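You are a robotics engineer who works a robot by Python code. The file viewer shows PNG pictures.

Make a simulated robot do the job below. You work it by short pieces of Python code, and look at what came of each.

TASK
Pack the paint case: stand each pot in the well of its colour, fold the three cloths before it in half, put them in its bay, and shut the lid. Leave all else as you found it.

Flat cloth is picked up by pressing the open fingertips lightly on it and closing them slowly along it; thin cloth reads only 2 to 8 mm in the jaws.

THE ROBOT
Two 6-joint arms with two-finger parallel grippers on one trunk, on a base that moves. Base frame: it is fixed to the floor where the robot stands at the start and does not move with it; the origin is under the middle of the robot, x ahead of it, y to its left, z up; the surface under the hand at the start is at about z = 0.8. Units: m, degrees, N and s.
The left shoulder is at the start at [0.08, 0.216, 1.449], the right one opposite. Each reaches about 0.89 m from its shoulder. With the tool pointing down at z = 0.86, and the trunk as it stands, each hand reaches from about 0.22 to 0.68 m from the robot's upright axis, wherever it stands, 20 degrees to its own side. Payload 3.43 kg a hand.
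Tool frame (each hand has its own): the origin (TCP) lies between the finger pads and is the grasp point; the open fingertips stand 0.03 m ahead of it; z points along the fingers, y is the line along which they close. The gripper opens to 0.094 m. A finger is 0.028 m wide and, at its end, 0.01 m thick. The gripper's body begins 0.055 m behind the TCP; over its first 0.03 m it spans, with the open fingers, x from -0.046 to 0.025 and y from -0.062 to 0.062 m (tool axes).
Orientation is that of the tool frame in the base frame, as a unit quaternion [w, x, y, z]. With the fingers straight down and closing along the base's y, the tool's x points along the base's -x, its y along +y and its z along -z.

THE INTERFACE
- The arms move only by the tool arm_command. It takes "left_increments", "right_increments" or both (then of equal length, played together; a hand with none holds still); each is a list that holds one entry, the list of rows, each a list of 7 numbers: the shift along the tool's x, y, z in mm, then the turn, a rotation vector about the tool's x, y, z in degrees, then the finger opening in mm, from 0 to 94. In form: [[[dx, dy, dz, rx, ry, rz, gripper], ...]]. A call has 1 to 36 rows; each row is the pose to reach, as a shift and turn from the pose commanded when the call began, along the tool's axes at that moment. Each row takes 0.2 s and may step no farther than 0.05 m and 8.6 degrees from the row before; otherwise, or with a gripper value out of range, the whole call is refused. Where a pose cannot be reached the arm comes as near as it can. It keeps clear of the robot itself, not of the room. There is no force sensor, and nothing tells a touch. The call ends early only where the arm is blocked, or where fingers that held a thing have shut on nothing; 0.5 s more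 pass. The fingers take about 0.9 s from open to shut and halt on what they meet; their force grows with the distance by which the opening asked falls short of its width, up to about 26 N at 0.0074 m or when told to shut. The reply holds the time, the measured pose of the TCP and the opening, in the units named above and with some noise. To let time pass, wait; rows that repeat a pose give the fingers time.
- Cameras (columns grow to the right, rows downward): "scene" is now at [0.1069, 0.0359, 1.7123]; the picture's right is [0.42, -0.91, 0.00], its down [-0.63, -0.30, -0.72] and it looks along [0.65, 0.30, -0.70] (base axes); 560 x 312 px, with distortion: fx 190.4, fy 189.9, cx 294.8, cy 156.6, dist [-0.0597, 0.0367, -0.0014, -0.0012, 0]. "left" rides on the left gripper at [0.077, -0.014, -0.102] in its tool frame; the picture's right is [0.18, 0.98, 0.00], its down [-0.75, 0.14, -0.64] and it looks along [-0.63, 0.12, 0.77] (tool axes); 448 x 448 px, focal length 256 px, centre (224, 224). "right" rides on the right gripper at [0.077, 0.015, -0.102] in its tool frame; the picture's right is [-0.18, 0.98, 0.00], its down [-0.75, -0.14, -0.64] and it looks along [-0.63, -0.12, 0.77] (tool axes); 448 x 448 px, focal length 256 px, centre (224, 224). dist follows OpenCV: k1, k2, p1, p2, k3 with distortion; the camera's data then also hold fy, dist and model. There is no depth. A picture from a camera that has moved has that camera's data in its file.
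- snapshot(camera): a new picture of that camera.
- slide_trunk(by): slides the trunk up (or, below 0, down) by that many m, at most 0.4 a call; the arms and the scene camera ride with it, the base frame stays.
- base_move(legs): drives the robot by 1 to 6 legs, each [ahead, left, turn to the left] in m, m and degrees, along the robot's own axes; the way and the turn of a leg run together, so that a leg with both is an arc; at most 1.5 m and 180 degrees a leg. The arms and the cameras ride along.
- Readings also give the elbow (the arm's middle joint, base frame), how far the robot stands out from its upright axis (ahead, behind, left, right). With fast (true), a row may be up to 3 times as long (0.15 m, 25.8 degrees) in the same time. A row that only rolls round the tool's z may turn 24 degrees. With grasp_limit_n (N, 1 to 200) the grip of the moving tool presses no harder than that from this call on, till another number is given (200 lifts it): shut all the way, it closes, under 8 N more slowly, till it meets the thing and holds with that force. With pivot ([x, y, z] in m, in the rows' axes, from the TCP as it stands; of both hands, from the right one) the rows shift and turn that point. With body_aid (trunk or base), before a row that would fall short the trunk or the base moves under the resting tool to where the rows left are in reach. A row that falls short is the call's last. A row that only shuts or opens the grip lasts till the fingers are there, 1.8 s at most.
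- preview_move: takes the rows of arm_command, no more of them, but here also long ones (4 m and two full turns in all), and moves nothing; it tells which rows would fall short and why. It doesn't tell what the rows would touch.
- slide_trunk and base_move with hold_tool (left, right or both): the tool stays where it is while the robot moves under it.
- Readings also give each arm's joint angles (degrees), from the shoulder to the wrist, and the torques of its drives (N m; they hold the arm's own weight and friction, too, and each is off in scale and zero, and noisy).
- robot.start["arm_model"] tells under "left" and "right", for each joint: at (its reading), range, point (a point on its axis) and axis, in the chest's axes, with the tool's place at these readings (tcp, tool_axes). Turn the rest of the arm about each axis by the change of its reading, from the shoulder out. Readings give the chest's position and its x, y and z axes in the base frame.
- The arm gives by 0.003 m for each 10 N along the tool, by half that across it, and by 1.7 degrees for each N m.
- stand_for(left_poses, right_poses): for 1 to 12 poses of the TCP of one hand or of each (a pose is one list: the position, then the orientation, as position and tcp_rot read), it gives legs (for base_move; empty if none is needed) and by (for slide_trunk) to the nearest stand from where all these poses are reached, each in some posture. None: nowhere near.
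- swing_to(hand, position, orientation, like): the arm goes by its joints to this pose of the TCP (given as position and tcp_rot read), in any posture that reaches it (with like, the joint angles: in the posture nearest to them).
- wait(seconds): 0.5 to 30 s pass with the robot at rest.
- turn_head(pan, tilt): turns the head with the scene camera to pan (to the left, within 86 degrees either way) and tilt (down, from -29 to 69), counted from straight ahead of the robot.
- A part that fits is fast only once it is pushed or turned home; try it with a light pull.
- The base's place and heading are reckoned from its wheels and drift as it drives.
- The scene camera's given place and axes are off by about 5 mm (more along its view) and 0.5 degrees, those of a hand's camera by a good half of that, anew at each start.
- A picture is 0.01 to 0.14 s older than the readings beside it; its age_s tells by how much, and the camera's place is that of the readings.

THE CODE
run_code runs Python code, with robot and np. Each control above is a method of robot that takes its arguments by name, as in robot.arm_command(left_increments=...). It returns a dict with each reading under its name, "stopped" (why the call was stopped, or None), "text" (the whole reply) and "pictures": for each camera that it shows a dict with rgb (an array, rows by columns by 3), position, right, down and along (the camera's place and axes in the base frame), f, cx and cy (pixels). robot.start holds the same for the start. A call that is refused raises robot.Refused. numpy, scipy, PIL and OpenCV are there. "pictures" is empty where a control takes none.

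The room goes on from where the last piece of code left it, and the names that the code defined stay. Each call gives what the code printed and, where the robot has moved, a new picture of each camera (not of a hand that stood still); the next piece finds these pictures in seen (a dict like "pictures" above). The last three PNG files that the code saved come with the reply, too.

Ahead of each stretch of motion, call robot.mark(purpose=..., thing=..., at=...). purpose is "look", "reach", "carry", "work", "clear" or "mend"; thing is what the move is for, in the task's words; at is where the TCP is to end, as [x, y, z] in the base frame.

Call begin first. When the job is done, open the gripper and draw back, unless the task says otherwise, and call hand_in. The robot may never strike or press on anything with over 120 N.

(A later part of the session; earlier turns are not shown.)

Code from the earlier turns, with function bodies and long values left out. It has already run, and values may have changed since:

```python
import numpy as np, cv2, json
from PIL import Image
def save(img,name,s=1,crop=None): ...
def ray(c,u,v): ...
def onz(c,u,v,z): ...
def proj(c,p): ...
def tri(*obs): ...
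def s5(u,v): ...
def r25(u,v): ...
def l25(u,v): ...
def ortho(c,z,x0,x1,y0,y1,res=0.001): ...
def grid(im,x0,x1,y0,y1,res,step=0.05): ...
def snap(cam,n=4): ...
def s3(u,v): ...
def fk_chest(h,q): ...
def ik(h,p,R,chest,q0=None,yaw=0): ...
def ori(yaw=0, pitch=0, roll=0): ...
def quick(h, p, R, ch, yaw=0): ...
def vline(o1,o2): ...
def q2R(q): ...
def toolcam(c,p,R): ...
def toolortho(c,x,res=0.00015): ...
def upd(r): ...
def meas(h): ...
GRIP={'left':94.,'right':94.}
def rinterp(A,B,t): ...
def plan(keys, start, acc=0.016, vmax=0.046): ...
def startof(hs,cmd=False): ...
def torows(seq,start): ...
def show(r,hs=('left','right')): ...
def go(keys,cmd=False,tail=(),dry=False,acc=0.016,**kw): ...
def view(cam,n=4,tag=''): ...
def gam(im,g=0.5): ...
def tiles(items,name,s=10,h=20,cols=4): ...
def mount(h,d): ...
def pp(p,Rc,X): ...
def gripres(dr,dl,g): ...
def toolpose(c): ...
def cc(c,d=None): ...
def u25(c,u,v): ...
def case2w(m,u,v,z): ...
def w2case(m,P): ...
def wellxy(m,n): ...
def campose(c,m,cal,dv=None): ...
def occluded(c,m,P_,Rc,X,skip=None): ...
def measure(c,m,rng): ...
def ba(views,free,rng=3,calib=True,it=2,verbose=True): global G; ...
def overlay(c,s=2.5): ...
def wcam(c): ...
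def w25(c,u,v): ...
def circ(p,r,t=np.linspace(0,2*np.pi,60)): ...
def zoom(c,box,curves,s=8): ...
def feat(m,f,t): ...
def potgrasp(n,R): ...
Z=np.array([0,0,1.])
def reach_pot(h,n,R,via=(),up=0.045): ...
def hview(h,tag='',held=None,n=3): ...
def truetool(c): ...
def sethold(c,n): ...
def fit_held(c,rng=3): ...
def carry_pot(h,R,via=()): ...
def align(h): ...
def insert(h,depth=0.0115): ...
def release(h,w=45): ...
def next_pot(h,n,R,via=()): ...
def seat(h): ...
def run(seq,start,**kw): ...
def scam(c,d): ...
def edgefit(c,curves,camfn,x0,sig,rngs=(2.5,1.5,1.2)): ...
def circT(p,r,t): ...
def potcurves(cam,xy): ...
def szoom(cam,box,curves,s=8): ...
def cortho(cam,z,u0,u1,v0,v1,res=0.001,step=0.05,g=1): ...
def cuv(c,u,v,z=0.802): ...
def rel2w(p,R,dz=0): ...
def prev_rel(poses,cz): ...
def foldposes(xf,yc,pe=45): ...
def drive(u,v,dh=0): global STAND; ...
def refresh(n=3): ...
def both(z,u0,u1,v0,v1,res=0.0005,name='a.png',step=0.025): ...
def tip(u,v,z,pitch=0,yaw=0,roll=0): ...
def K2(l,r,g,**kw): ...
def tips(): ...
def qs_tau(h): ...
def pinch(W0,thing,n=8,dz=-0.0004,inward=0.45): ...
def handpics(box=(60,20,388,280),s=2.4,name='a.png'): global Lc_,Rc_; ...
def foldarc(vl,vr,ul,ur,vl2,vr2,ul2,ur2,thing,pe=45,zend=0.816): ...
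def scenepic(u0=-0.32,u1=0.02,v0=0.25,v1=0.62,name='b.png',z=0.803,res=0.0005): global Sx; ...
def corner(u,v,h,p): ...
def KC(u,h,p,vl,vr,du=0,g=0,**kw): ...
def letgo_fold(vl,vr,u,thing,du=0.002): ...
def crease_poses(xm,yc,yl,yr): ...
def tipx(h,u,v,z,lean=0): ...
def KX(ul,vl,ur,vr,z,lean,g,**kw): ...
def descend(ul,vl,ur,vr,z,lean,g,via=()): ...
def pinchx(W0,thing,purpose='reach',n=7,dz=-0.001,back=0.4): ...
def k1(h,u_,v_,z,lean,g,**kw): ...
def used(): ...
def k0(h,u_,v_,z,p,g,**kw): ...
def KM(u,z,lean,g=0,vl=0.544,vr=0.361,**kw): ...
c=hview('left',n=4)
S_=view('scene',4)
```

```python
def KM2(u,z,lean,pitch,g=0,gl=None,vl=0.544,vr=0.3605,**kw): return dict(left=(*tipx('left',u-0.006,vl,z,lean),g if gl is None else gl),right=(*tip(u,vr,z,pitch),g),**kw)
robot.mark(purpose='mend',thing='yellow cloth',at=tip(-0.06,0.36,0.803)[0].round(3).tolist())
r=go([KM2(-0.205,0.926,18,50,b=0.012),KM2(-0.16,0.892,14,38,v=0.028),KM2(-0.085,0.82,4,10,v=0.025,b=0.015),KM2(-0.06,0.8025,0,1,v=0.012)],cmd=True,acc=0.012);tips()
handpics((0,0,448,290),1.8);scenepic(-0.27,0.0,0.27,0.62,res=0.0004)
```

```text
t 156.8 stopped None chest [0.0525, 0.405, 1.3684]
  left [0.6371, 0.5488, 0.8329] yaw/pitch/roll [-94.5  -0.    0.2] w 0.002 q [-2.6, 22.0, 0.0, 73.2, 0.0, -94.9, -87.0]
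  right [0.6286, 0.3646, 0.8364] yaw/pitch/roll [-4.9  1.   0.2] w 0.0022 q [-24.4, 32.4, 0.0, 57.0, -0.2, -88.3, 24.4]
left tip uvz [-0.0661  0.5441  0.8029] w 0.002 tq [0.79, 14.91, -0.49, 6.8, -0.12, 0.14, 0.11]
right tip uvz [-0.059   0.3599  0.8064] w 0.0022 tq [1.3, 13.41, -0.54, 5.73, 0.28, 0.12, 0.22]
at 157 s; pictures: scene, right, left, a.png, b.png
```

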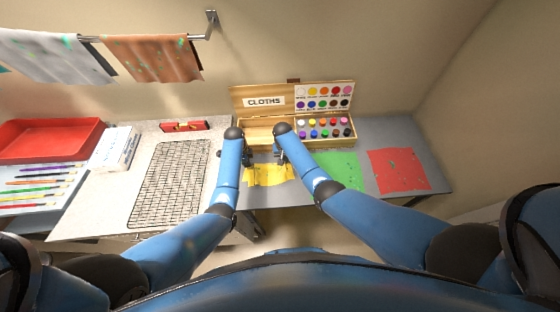

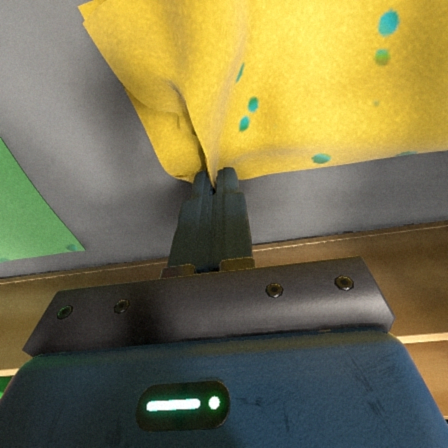

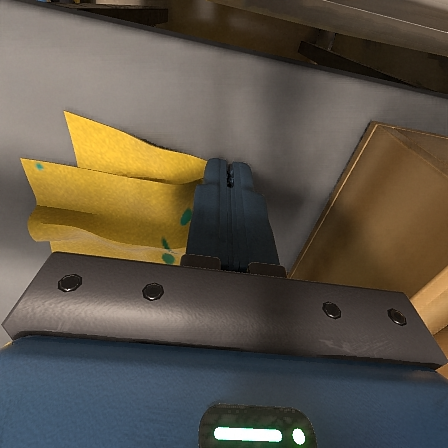

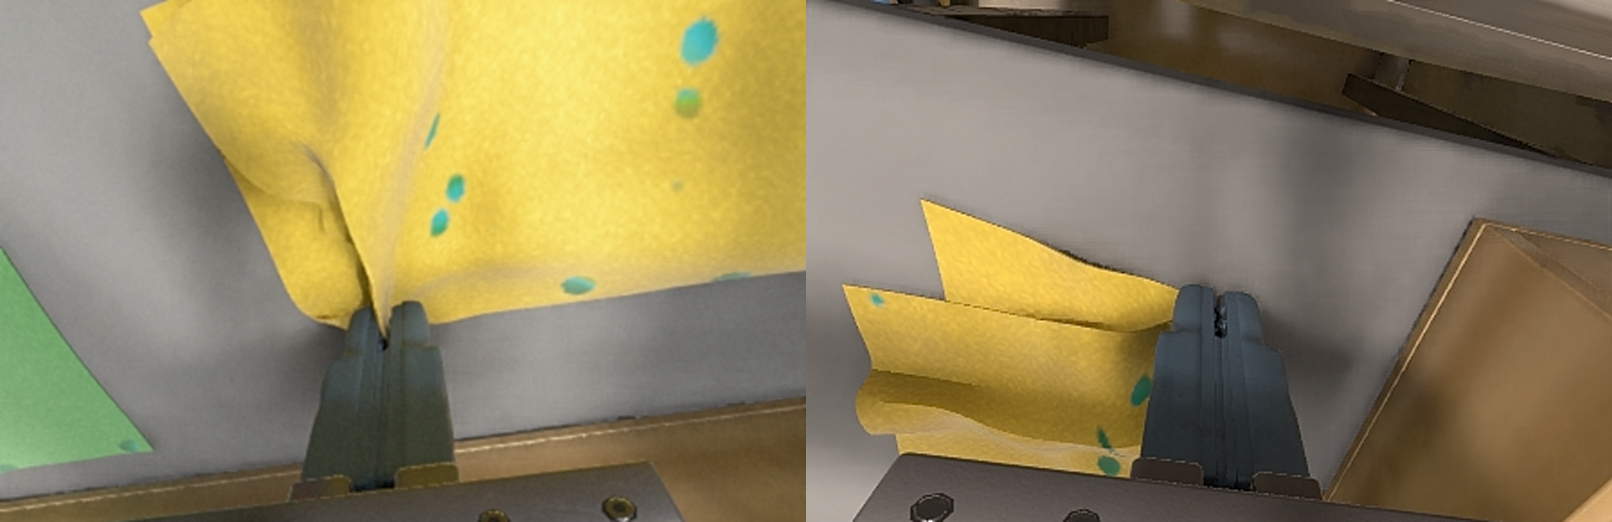

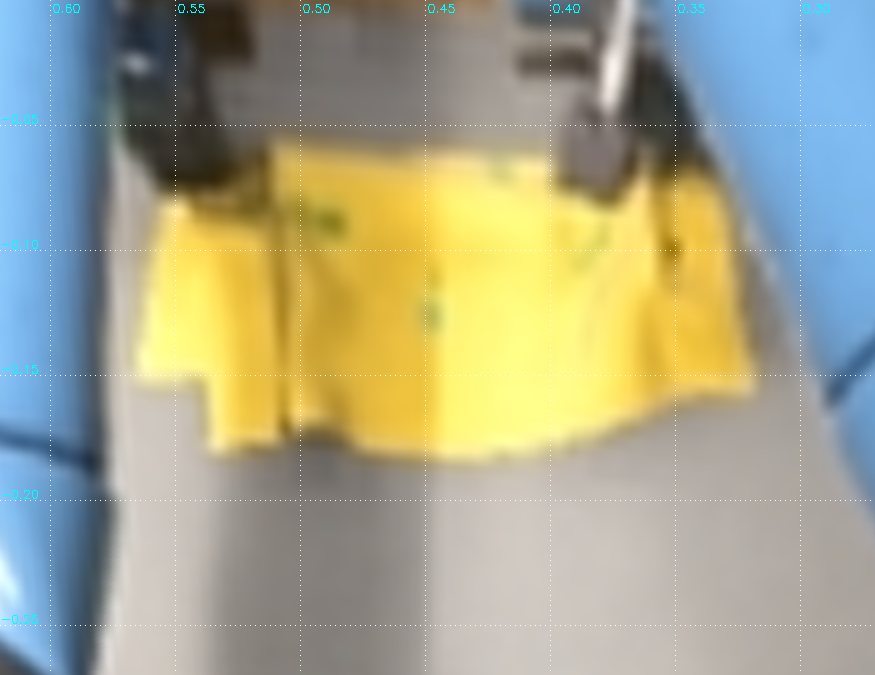

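```python
st=startof(['left','right'],cmd=True)
seq=[dict(left=(*tipx('left',-0.066+0.008*i/6,0.544,0.8025,0),22*i/6 if i>2 else 0),right=(*tip(-0.06,0.3605-0.02*i/6,0.8045-0.002*i/6,1),44*i/6)) for i in range(1,7)]
seq+=plan([dict(left=(*tipx('left',-0.06,0.544,0.84,2),26),right=(*tip(-0.06,0.34,0.84,3),44),b=0.025),dict(left=(*tipx('left',-0.14,0.50,0.90,12),40),right=(*tipx('right',-0.148,0.10,0.90,12),40))],seq[-1])
robot.mark(purpose='clear',thing='yellow cloth',at=seq[-1]['right'][0].round(3).tolist())
r=run(seq,st);tips();handpics((0,0,448,290),1.8);scenepic(-0.30,0.02,-0.05,0.62,res=0.0005);used()
```

```text
t 161.4 stopped None chest [0.0532, 0.405, 1.3685]
  left [0.5542, 0.5114, 0.929] yaw/pitch/roll [-94.8  -0.1  11.8] w 0.0381 q [-10.3, 6.3, 0.0, 111.9, -2.3, -106.5, -80.4]
  right [0.5121, 0.1125, 0.9296] yaw/pitch/roll [ 85.3   0.  -11.9] w 0.0409 q [5.8, 4.6, 0.0, 114.1, 1.3, -107.0, -95.5]
left tip uvz [-0.1396  0.5001  0.8996] w 0.0381 tq [1.01, 10.66, -0.53, 6.76, 0.0, 0.25, 0.02]
right tip uvz [-0.1488  0.099   0.9002] w 0.0409 tq [1.9, 8.52, -0.75, 8.32, 0.3, 0.44, 0.2]
minutes used 32.7
at 161 s; pictures: scene, right, left, a.png, b.png
```

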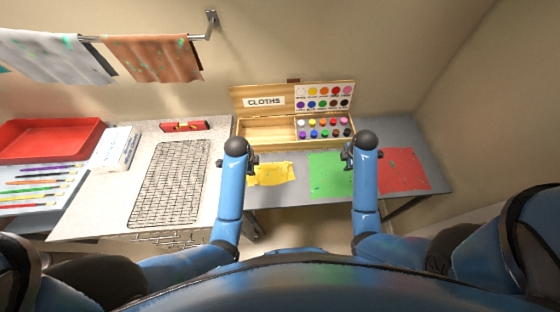

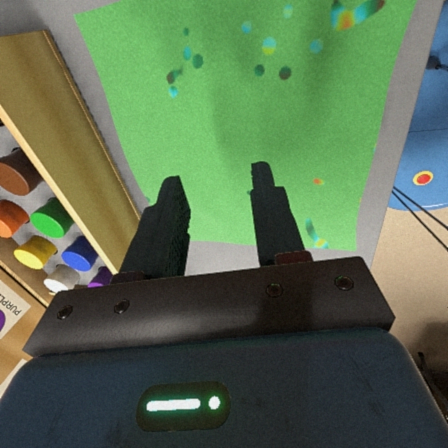

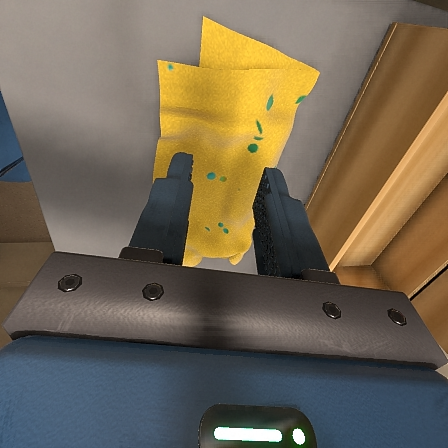

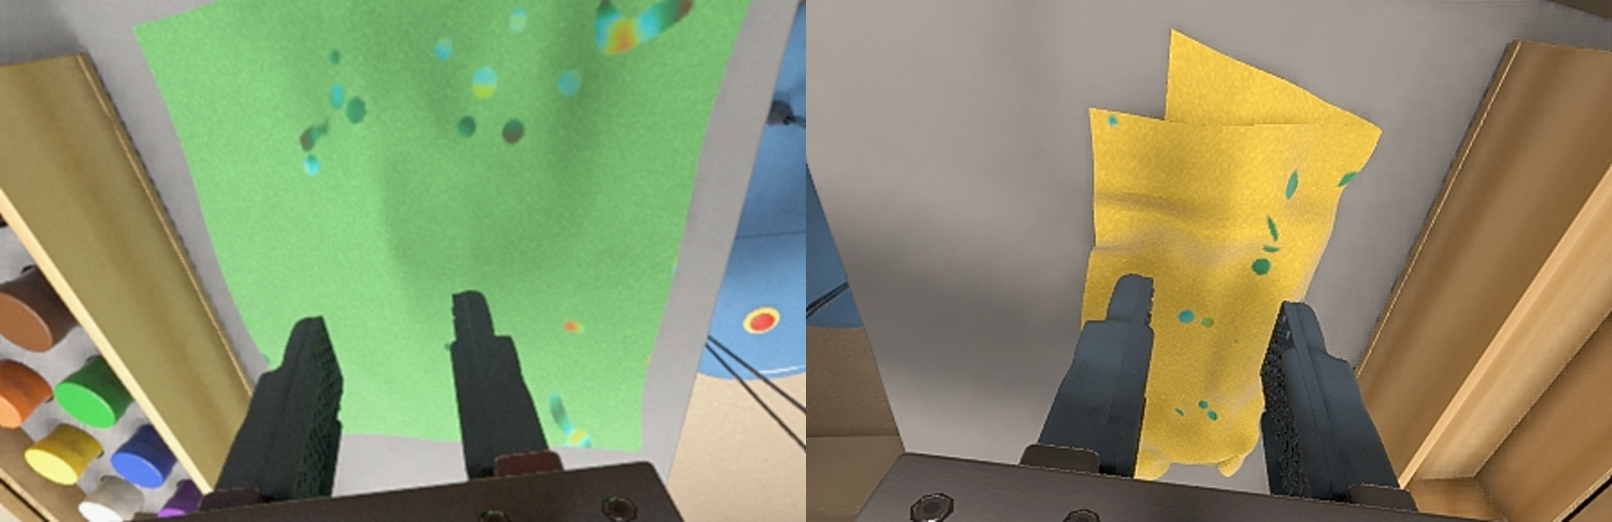

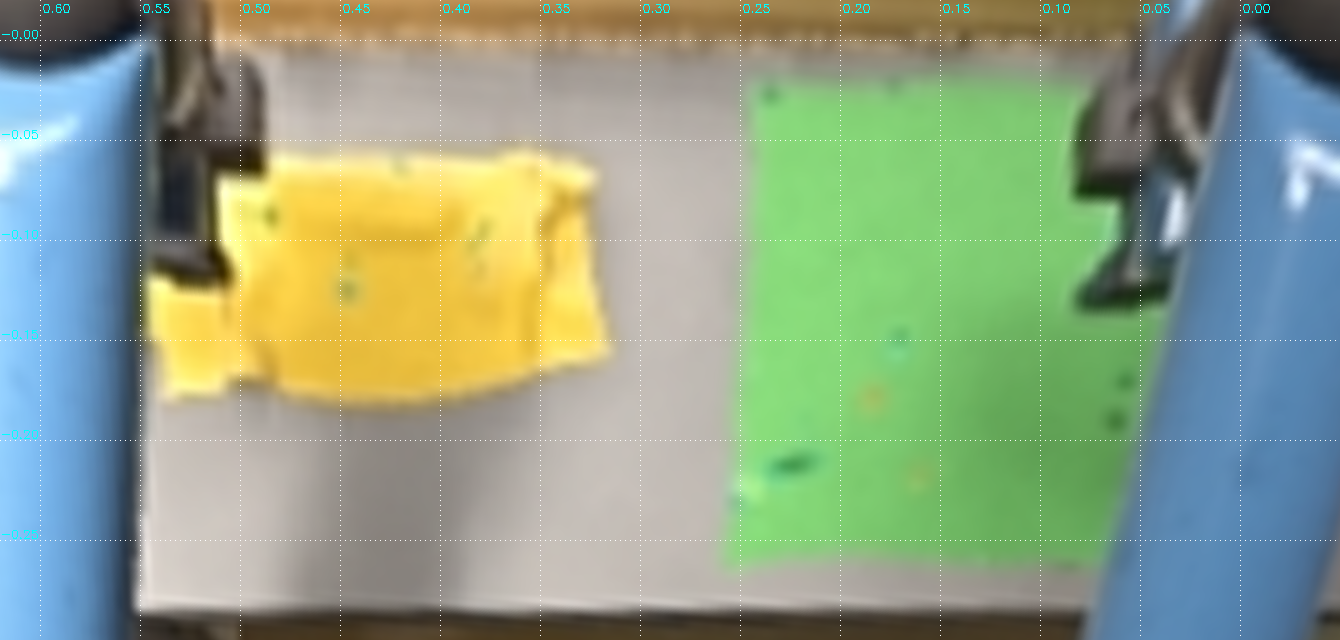

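```python
Lc_,Rc_=refresh(5)
Image.fromarray(cortho(cc(Lc_),0.803,-0.22,-0.02,0.29,0.60,0.0003,0.02,1.2)).save('a.png')
Image.fromarray(cortho(cc(Rc_),0.802,-0.30,0.0,-0.04,0.30,0.0004,0.02,1.0)).save('b.png')
S_=view('scene',8);save((255*(S_['rgb']/255.)**1.8).astype(np.uint8),'c.png',14,(235,150,310,200))
```

```text
at 161 s; pictures: a.png, b.png, c.png
```

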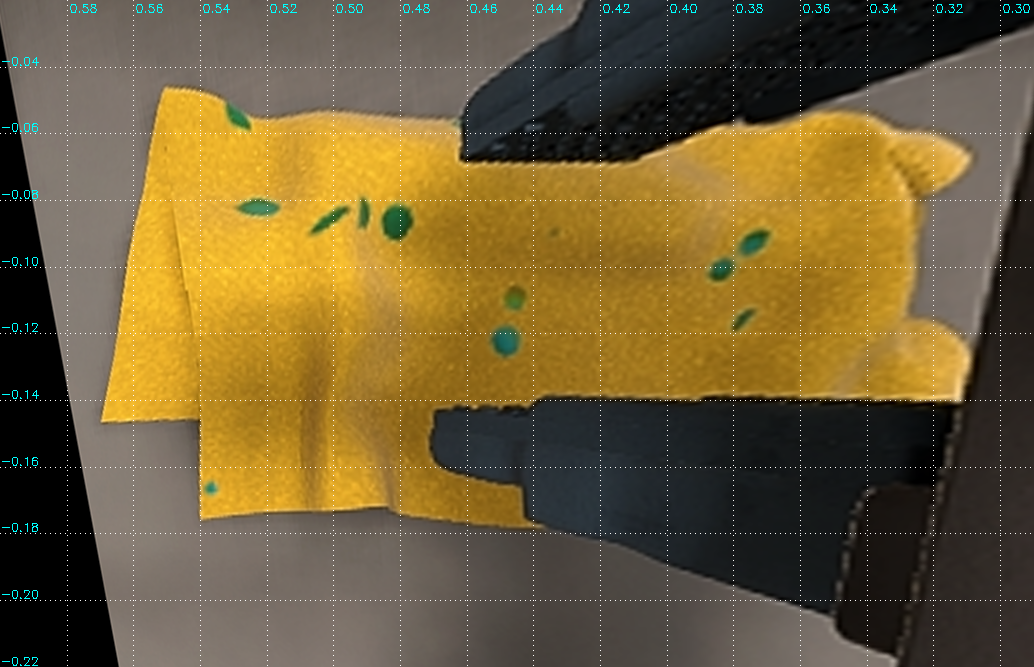

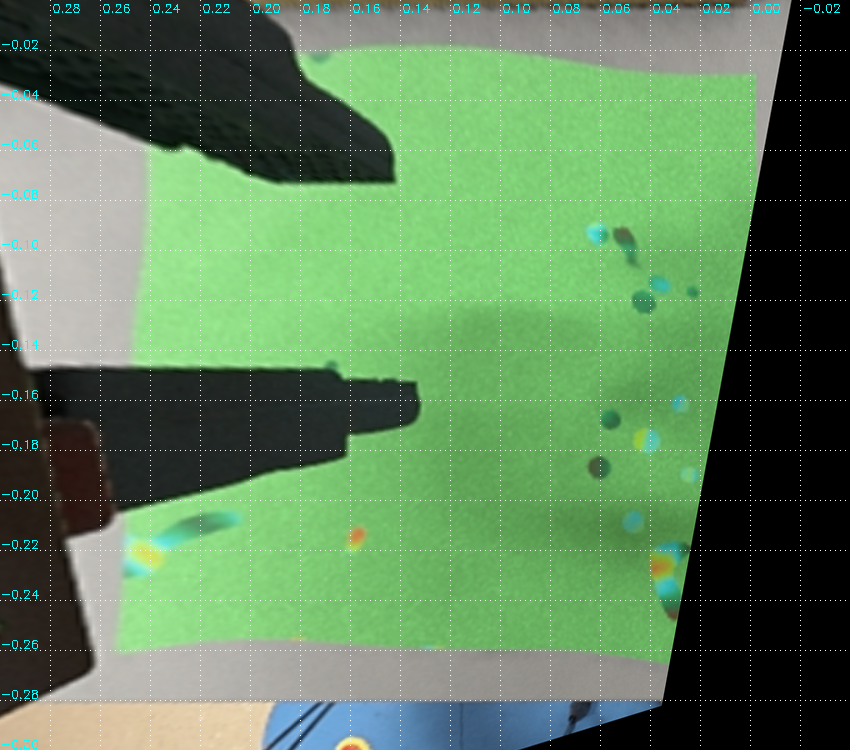

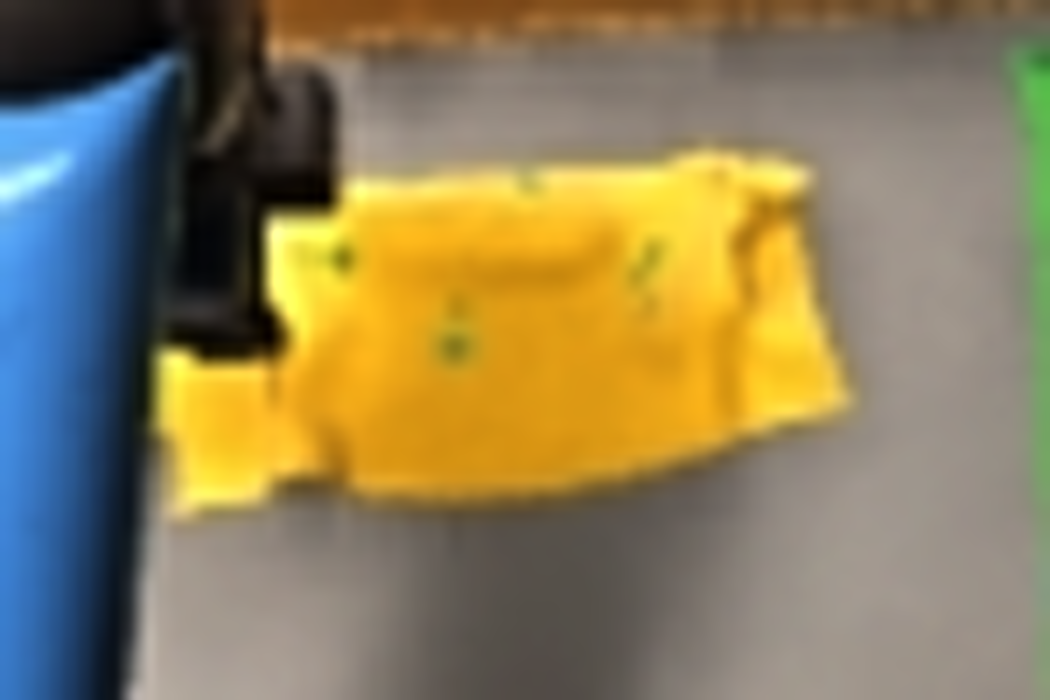

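```python
robot.mark(purpose='reach',thing='green cloth',at=tipx('left',-0.141,0.234,0.8003)[0].round(3).tolist())
r=descend(-0.141,0.234,-0.149,0.011,0.7999,0,40)
handpics(name='b.png')
r=pinchx(40,'green cloth',n=8,dz=-0.0003,back=0);handpics()
```

```text
t 164.7 stopped None chest [0.0521, 0.4053, 1.3685]
  left [0.5373, 0.2448, 0.8312] yaw/pitch/roll [-94.5  -0.    0. ] w 0.0381 q [-38.7, 30.7, 0.0, 58.7, 0.0, -89.5, -50.9]
  right [0.5107, 0.025, 0.8311] yaw/pitch/roll [85.2 -0.1 -0.1] w 0.0395 q [16.8, 11.4, 0.0, 87.9, 0.0, -99.3, -106.9]
left tip uvz [-0.1407  0.2329  0.8012] w 0.0381 tq [1.35, 15.71, -0.51, 5.65, -0.25, 0.22, 0.06]
right tip uvz [-0.1491  0.0116  0.8011] w 0.0395 tq [1.75, 10.03, -0.6, 7.46, 0.14, 0.17, 0.22]
t 168.7 stopped None chest [0.0519, 0.4055, 1.3685]
  left [0.537, 0.2448, 0.8312] yaw/pitch/roll [-94.5   0.1   0.3] w 0.0 q [-38.7, 30.5, 0.0, 59.2, -0.1, -89.4, -50.8]
  right [0.5106, 0.0253, 0.831] yaw/pitch/roll [85.2  0.  -0.3] w 0.0021 q [16.8, 11.3, 0.0, 88.0, 0.1, -99.2, -107.0]
left tip uvz [-0.1408  0.2328  0.8012] w 0.0 tq [1.18, 15.3, -0.47, 5.44, -0.18, 0.04, 0.08]
right tip uvz [-0.1491  0.012   0.801 ] w 0.0021 tq [1.66, 9.03, -0.76, 6.71, 0.13, 0.35, 0.25]
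at 169 s; pictures: scene, right, left, b.png, a.png
```

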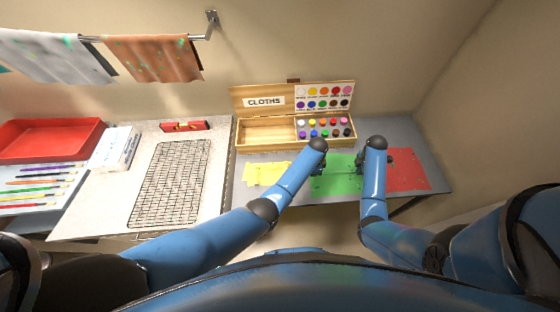

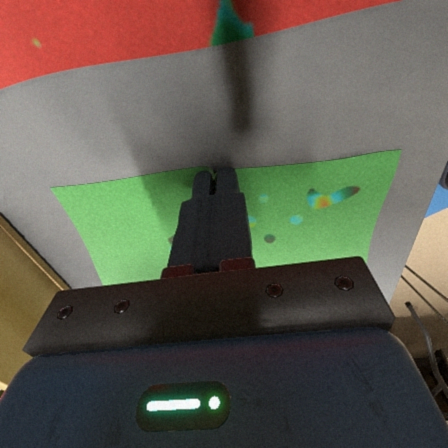

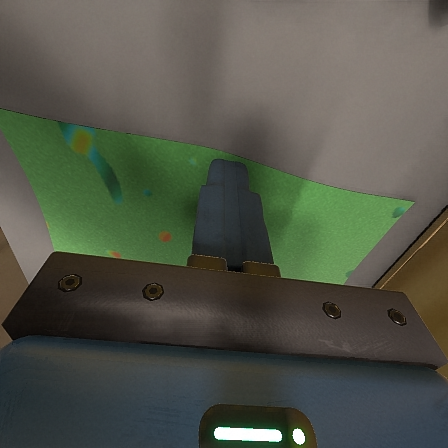

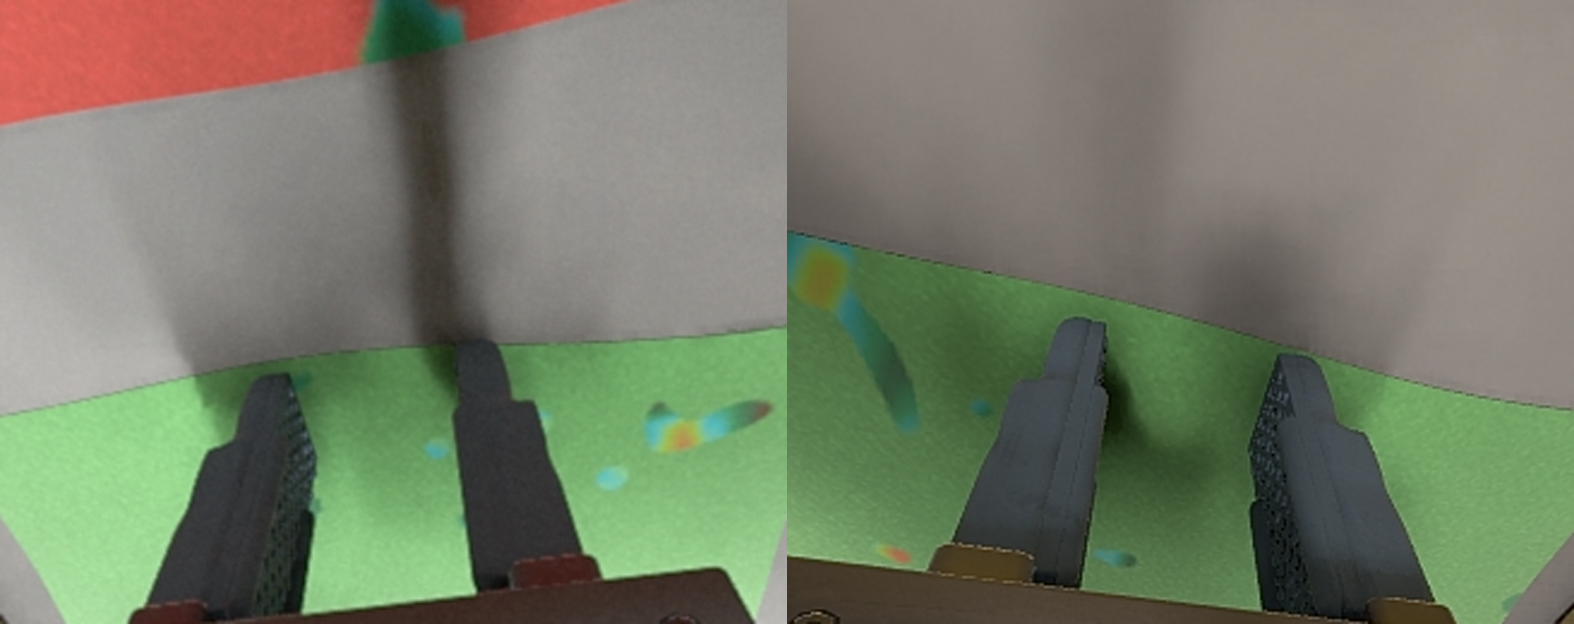

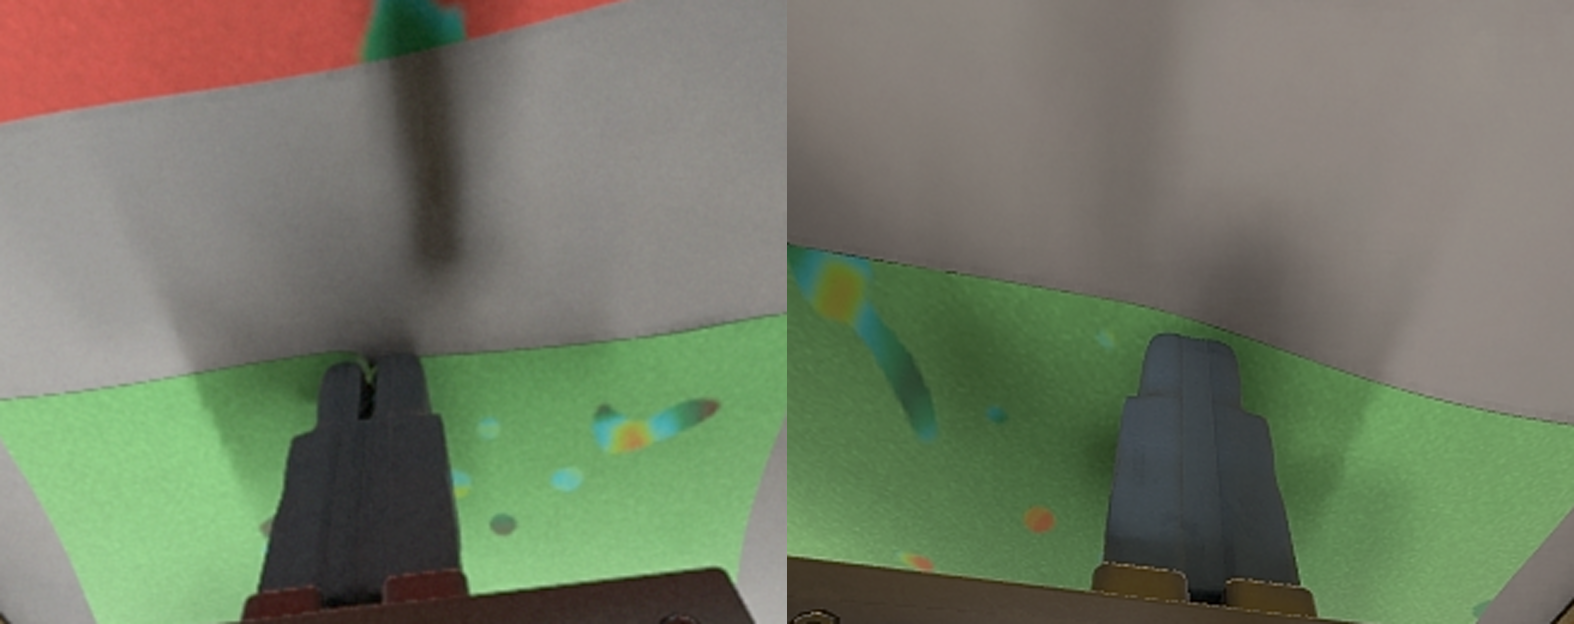

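```python
def sides(u0,u1,v0,v1,name='c.png',res=0.0004,z=0.8015,g=0.9):
    Image.fromarray(np.hstack([cortho(cc(Lc_),z,u0,u1,v1-0.14,v1+0.04,res,0.02,g),cortho(cc(Rc_),z,u0,u1,v0-0.04,v0+0.14,res,0.02,g)])).save(name)
sides(-0.3,0.0,0.0,0.25)
```

```text
at 169 s; pictures: c.png
```

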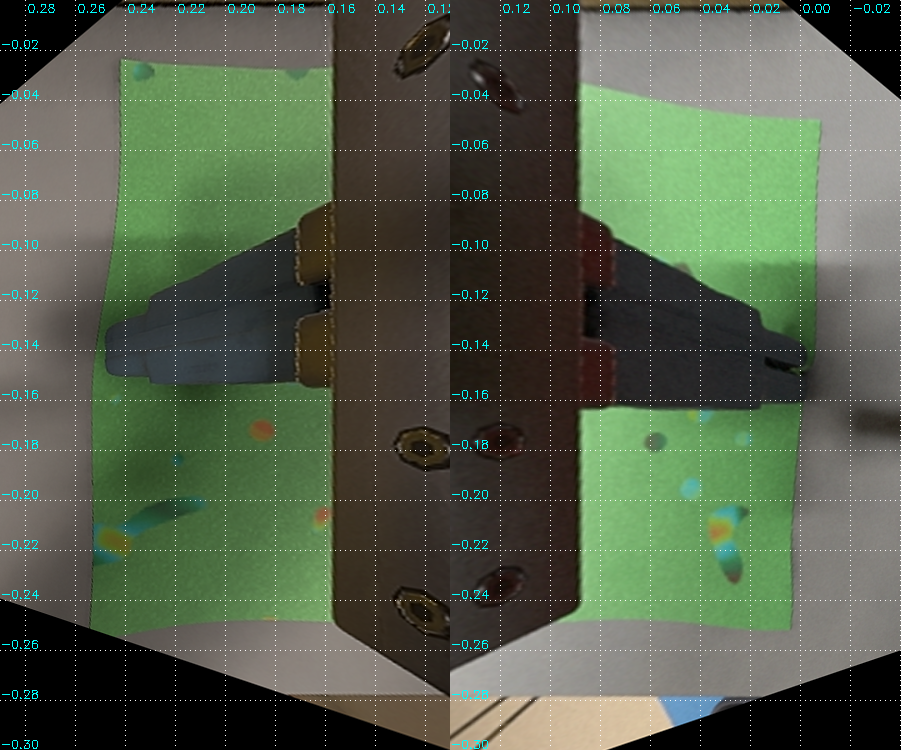

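```python
def repinchx(h,u_,v_,W,thing,z=0.7995,n=10,purpose='mend'):
    robot.mark(purpose=purpose,thing=thing,at=tipx(h,u_,v_,z)[0].round(3).tolist())
    st=startof([h],cmd=True);p=st[h][0]
    seq=[{h:(p+0.006*Z,st[h][1],GRIP[h])},k1(h,u_,v_,0.808,0,W/2),k1(h,u_,v_,0.808,0,W),k1(h,u_,v_,0.807,0,W),k1(h,u_,v_,0.804,0,W),k1(h,u_,v_,0.801,0,W),k1(h,u_,v_,z,0,W),k1(h,u_,v_,z,0,W)]
    seq+=[k1(h,u_,v_,z-1e-5*i,0,W*(1-i/n)) for i in range(1,n+1)];seq.append(seq[-1])
    r=run(seq,st);tips();return r
r=repinchx('left',-0.1405,0.244,50,'green cloth');handpics();sides(-0.3,0.0,0.0,0.25)
```

```text
t 173.4 stopped None chest [0.052, 0.4056, 1.3685]
  left [0.5376, 0.2546, 0.8312] yaw/pitch/roll [-94.5  -0.1   0.2] w 0.0021 q [-38.0, 29.3, 0.0, 61.1, -0.2, -90.4, -51.5]
left tip uvz [-0.1411  0.2428  0.8012] w 0.0021 tq [0.46, 15.76, -0.43, 5.47, 0.02, 0.23, 0.07]
right tip uvz [-0.1492  0.012   0.801 ] w 0.0021 tq [1.51, 9.37, -0.77, 6.65, 0.21, 0.26, 0.19]
at 173 s; pictures: scene, left, a.png, c.png
```

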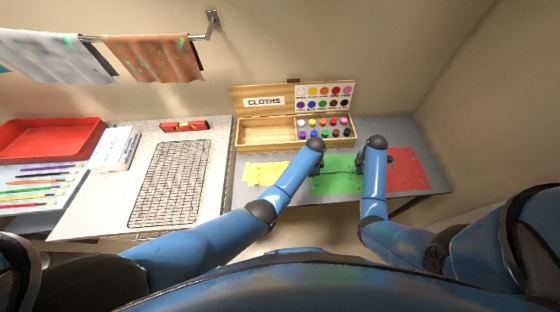

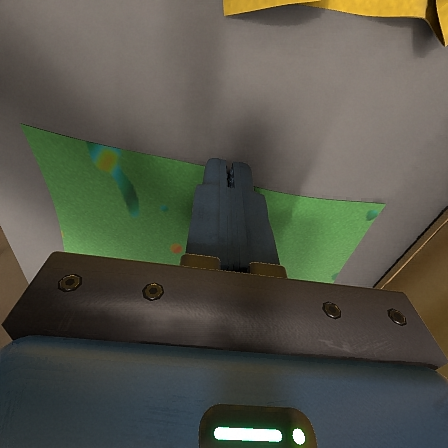

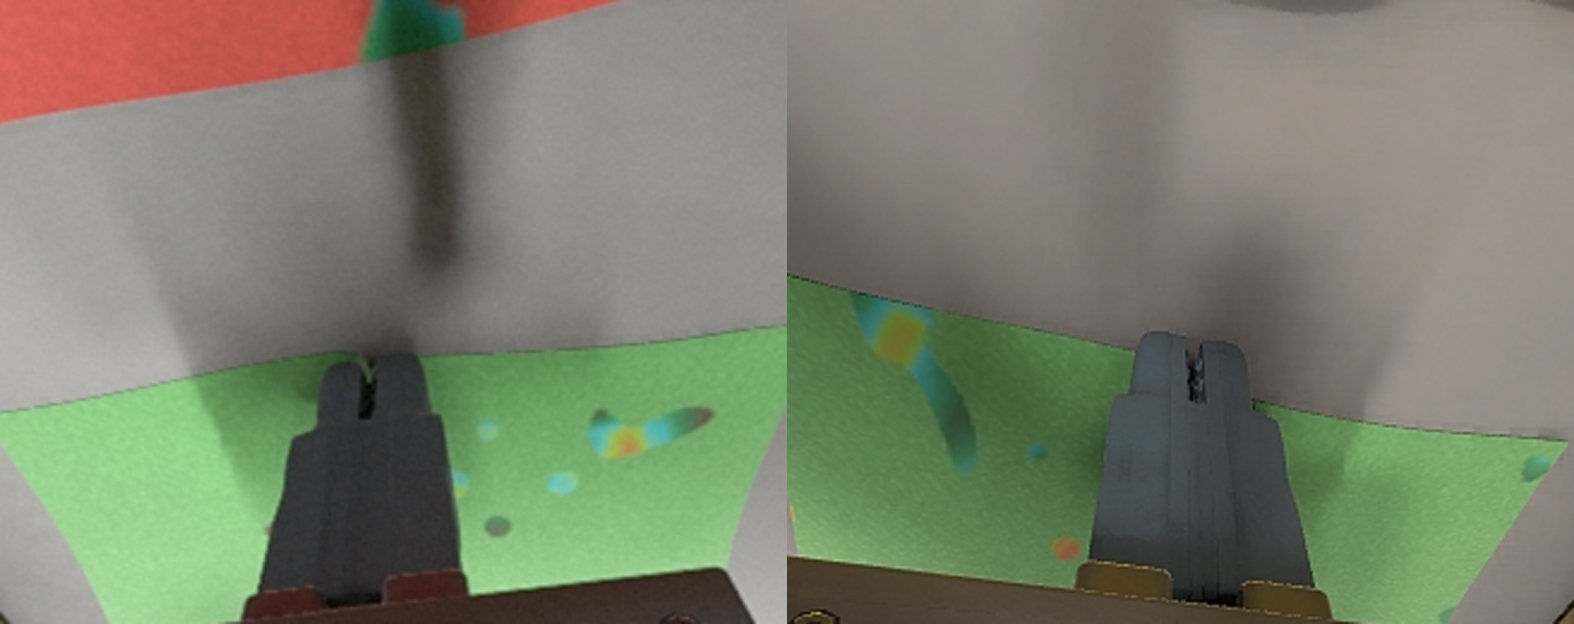

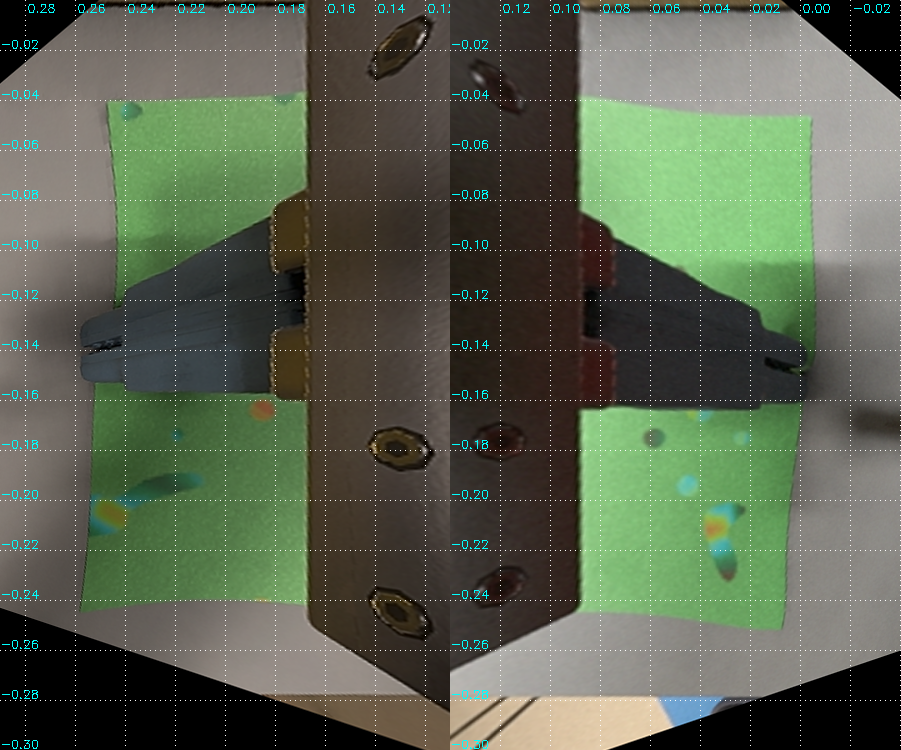

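```python
def liftlay(ul,vl,ur,vr,thing,purpose='work',uend=-0.072):
    d=(ul-ur)/2;um=(ul+ur)/2
    def K(u,z,lean,f=0,**kw): return KX(u+d*f,vl,u-d*f,vr,z,lean,0,**kw)
    keys=[K(um-0.008,0.845,5,1,v=0.028),K(uend-0.14,0.923,16,0.3,v=0.03,b=0.004),K(uend-0.10,0.895,13,0,v=0.022,b=0.02),K(uend-0.022,0.822,0,0,v=0.025,b=0.015),K(uend,0.8055,-5,0,v=0.012)]
    robot.mark(purpose=purpose,thing=thing,at=keys[-1]['left'][0].round(3).tolist())
    r=go(keys,cmd=True,acc=0.011);tips();return r
r=liftlay(-0.1405,0.243,-0.149,0.0115,'green cloth')
handpics((0,0,448,290),1.8);scenepic(-0.27,0.0,-0.05,0.31,res=0.0004)
```

```text
t 177.3 stopped None chest [0.0531, 0.4048, 1.3685]
  left [0.6088, 0.2482, 0.8353] yaw/pitch/roll [-94.5   0.2  -4.9] w 0.0021 q [-32.6, 52.6, 0.0, 18.5, 2.9, -75.0, -57.7]
  right [0.5903, 0.0191, 0.8354] yaw/pitch/roll [85.2  0.   4.8] w 0.0021 q [13.6, 27.7, 0.0, 64.4, -1.2, -96.8, -103.8]
left tip uvz [-0.0723  0.2421  0.8054] w 0.0021 tq [0.55, 21.45, -0.44, 5.99, -0.08, -0.08, 0.12]
right tip uvz [-0.0719  0.0124  0.8055] w 0.0021 tq [1.61, 15.39, -0.48, 8.26, 0.11, 0.14, 0.19]
at 177 s; pictures: scene, right, left, a.png, b.png
```

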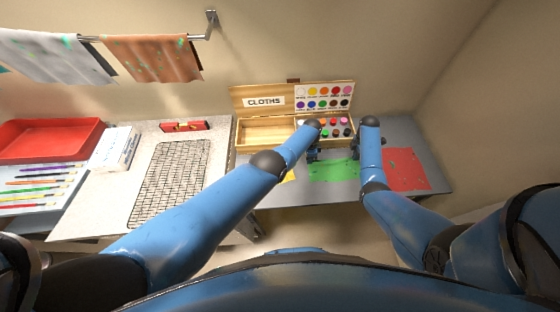

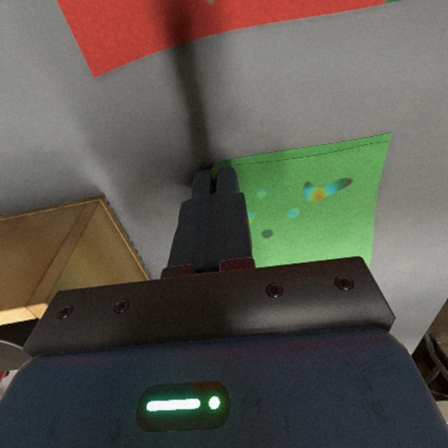

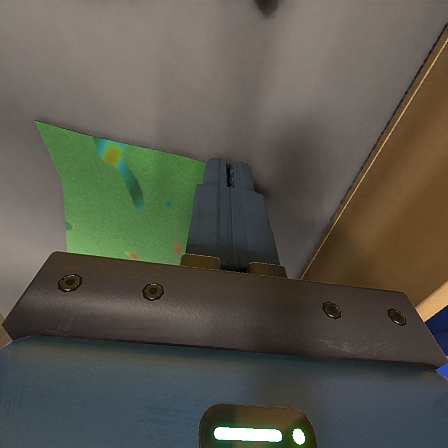

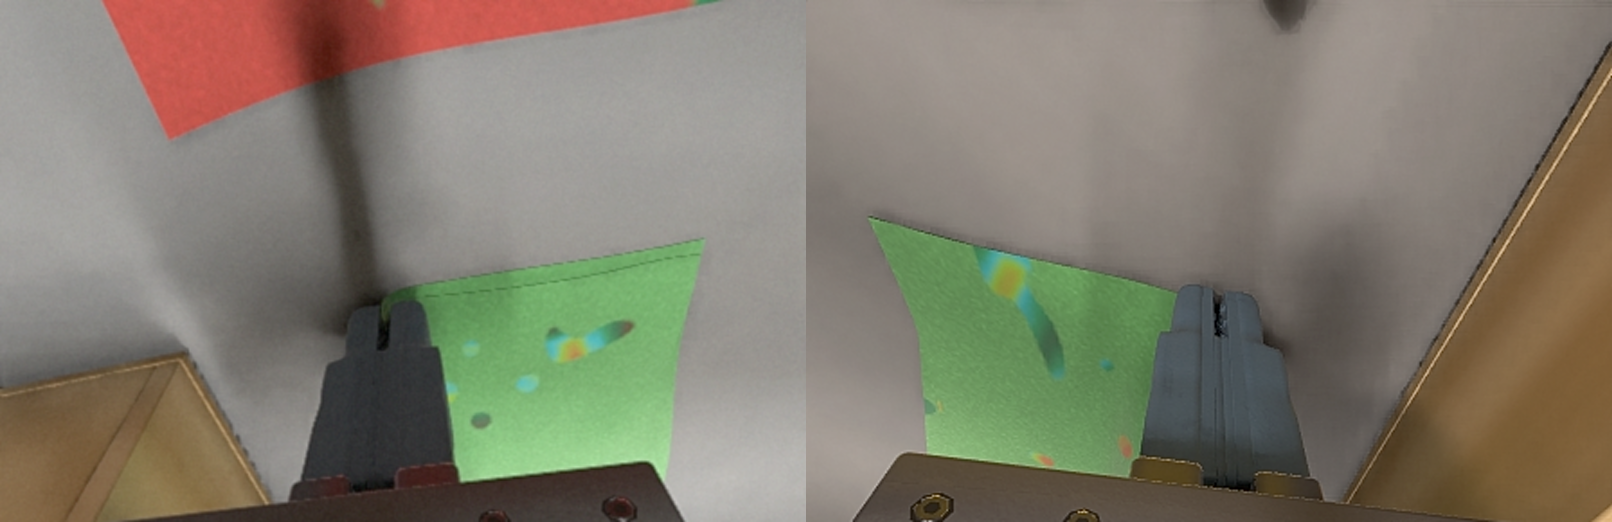

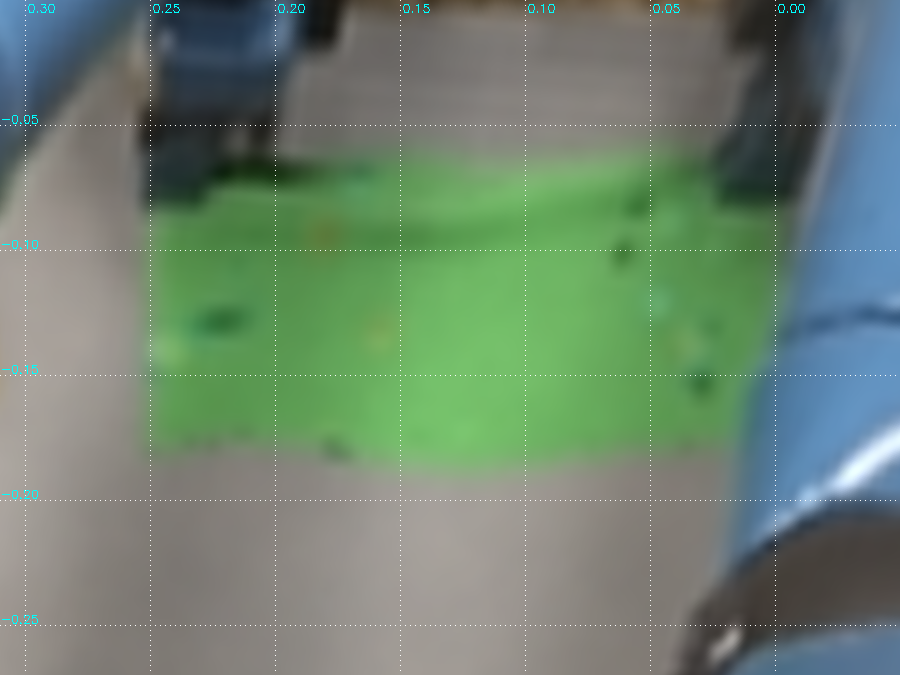

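```python
def letgo_crease(u_,vl,vr,z,lean,then,thing,du=0.012):
    st=startof(['left','right'],cmd=True)
    a=KX(u_,vl,u_,vr,z,lean,14);b=KX(u_+du,vl,u_+du,vr,z+0.003,lean,26)
    seq=[a]+plan([dict(b,v=0.008,b=0.004),KX(u_+du,vl,u_+du,vr,z+0.045,lean+6,26,b=0.025)]+then,a)
    robot.mark(purpose='clear',thing=thing,at=seq[-1]['left'][0].round(3).tolist())
    r=run(seq,st);tips();return r
r=letgo_crease(-0.072,0.243,0.0115,0.8055,-5,[K2((-0.185,0.512,0.86,8),(-0.185,0.352,0.86,8),44)],'green cloth')
handpics((0,0,448,290),1.8);scenepic(-0.27,0.0,-0.05,0.6,res=0.0005)
Image.fromarray(np.vstack([cortho(cc(c_),0.803,-0.21,-0.03,0.29,0.60,0.0003,0.02,1.3) for c_ in(Lc_,Rc_)])).save('c.png');used()
```

```text
Traceback (most recent call last):
  File "code64", line 8, in <module>
    r=letgo_crease(-0.072,0.243,0.0115,0.8055,-5,[K2((-0.185,0.512,0.86,8),(-0.185,0.352,0.86,8),44)],'green cloth')
  File "code64", line 7, in letgo_crease
    r=run(seq,st);tips();return r
  File "code26", line 7, in run
    if 'every row is in reach' not in t: raise Exception(t)
                                         ^^^^^^^^^^^^^^^^^^
Exception: left hand would fall short: row 2 (row 2: the arm is stretched; short by 0.007 m and 0.0 degrees; another posture of the arm reaches the last pose; with body_aid the robot looks for a place from which the rows are in reach)
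at 177 s; pictures: scene
```

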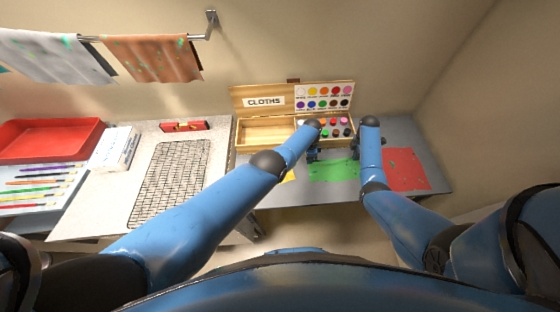

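```python
def letgo_crease(u_,vl,vr,z,lean,then,thing,du=0.011):
    st=startof(['left','right'],cmd=True)
    a=KX(u_,vl,u_,vr,z,lean,14);b=KX(u_+du,vl,u_+du,vr,z+0.003,max(lean,0),26)
    seq=[a]+plan([dict(b,v=0.012,b=0.002),KX(u_+du,vl,u_+du,vr,z+0.045,max(lean,0)+6,26,b=0.025)]+then,a)
    robot.mark(purpose='clear',thing=thing,at=seq[-1]['left'][0].round(3).tolist())
    r=run(seq,st);tips();return r
r=letgo_crease(-0.072,0.243,0.0115,0.8055,-5,[K2((-0.185,0.512,0.86,8),(-0.185,0.352,0.86,8),44)],'green cloth')
handpics((0,0,448,290),1.8);scenepic(-0.27,0.0,-0.05,0.6,res=0.0005)
Image.fromarray(np.vstack([cortho(cc(c_),0.803,-0.21,-0.03,0.29,0.60,0.0003,0.02,1.3) for c_ in(Lc_,Rc_)])).save('c.png');used()
```

```text
t 182.0 stopped None chest [0.053, 0.4052, 1.3685]
  left [0.5109, 0.5264, 0.8891] yaw/pitch/roll [-4.5  7.9 -0. ] w 0.0431 q [-9.4, -0.4, 0.0, 112.8, -1.4, -104.5, 9.3]
  right [0.5003, 0.3684, 0.89] yaw/pitch/roll [-4.8  8.4  0. ] w 0.0431 q [-32.7, 8.9, 0.0, 101.7, -4.7, -103.4, 31.2]
left tip uvz [-0.186   0.5114  0.8594] w 0.0431 tq [0.89, 9.2, -0.39, 6.42, -0.08, 0.33, 0.1]
right tip uvz [-0.1834  0.3531  0.8603] w 0.0431 tq [2.33, 9.92, -0.88, 8.43, 0.23, 0.42, 0.16]
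minutes used 38.6
at 182 s; pictures: scene, right, left, a.png, b.png, c.png
```

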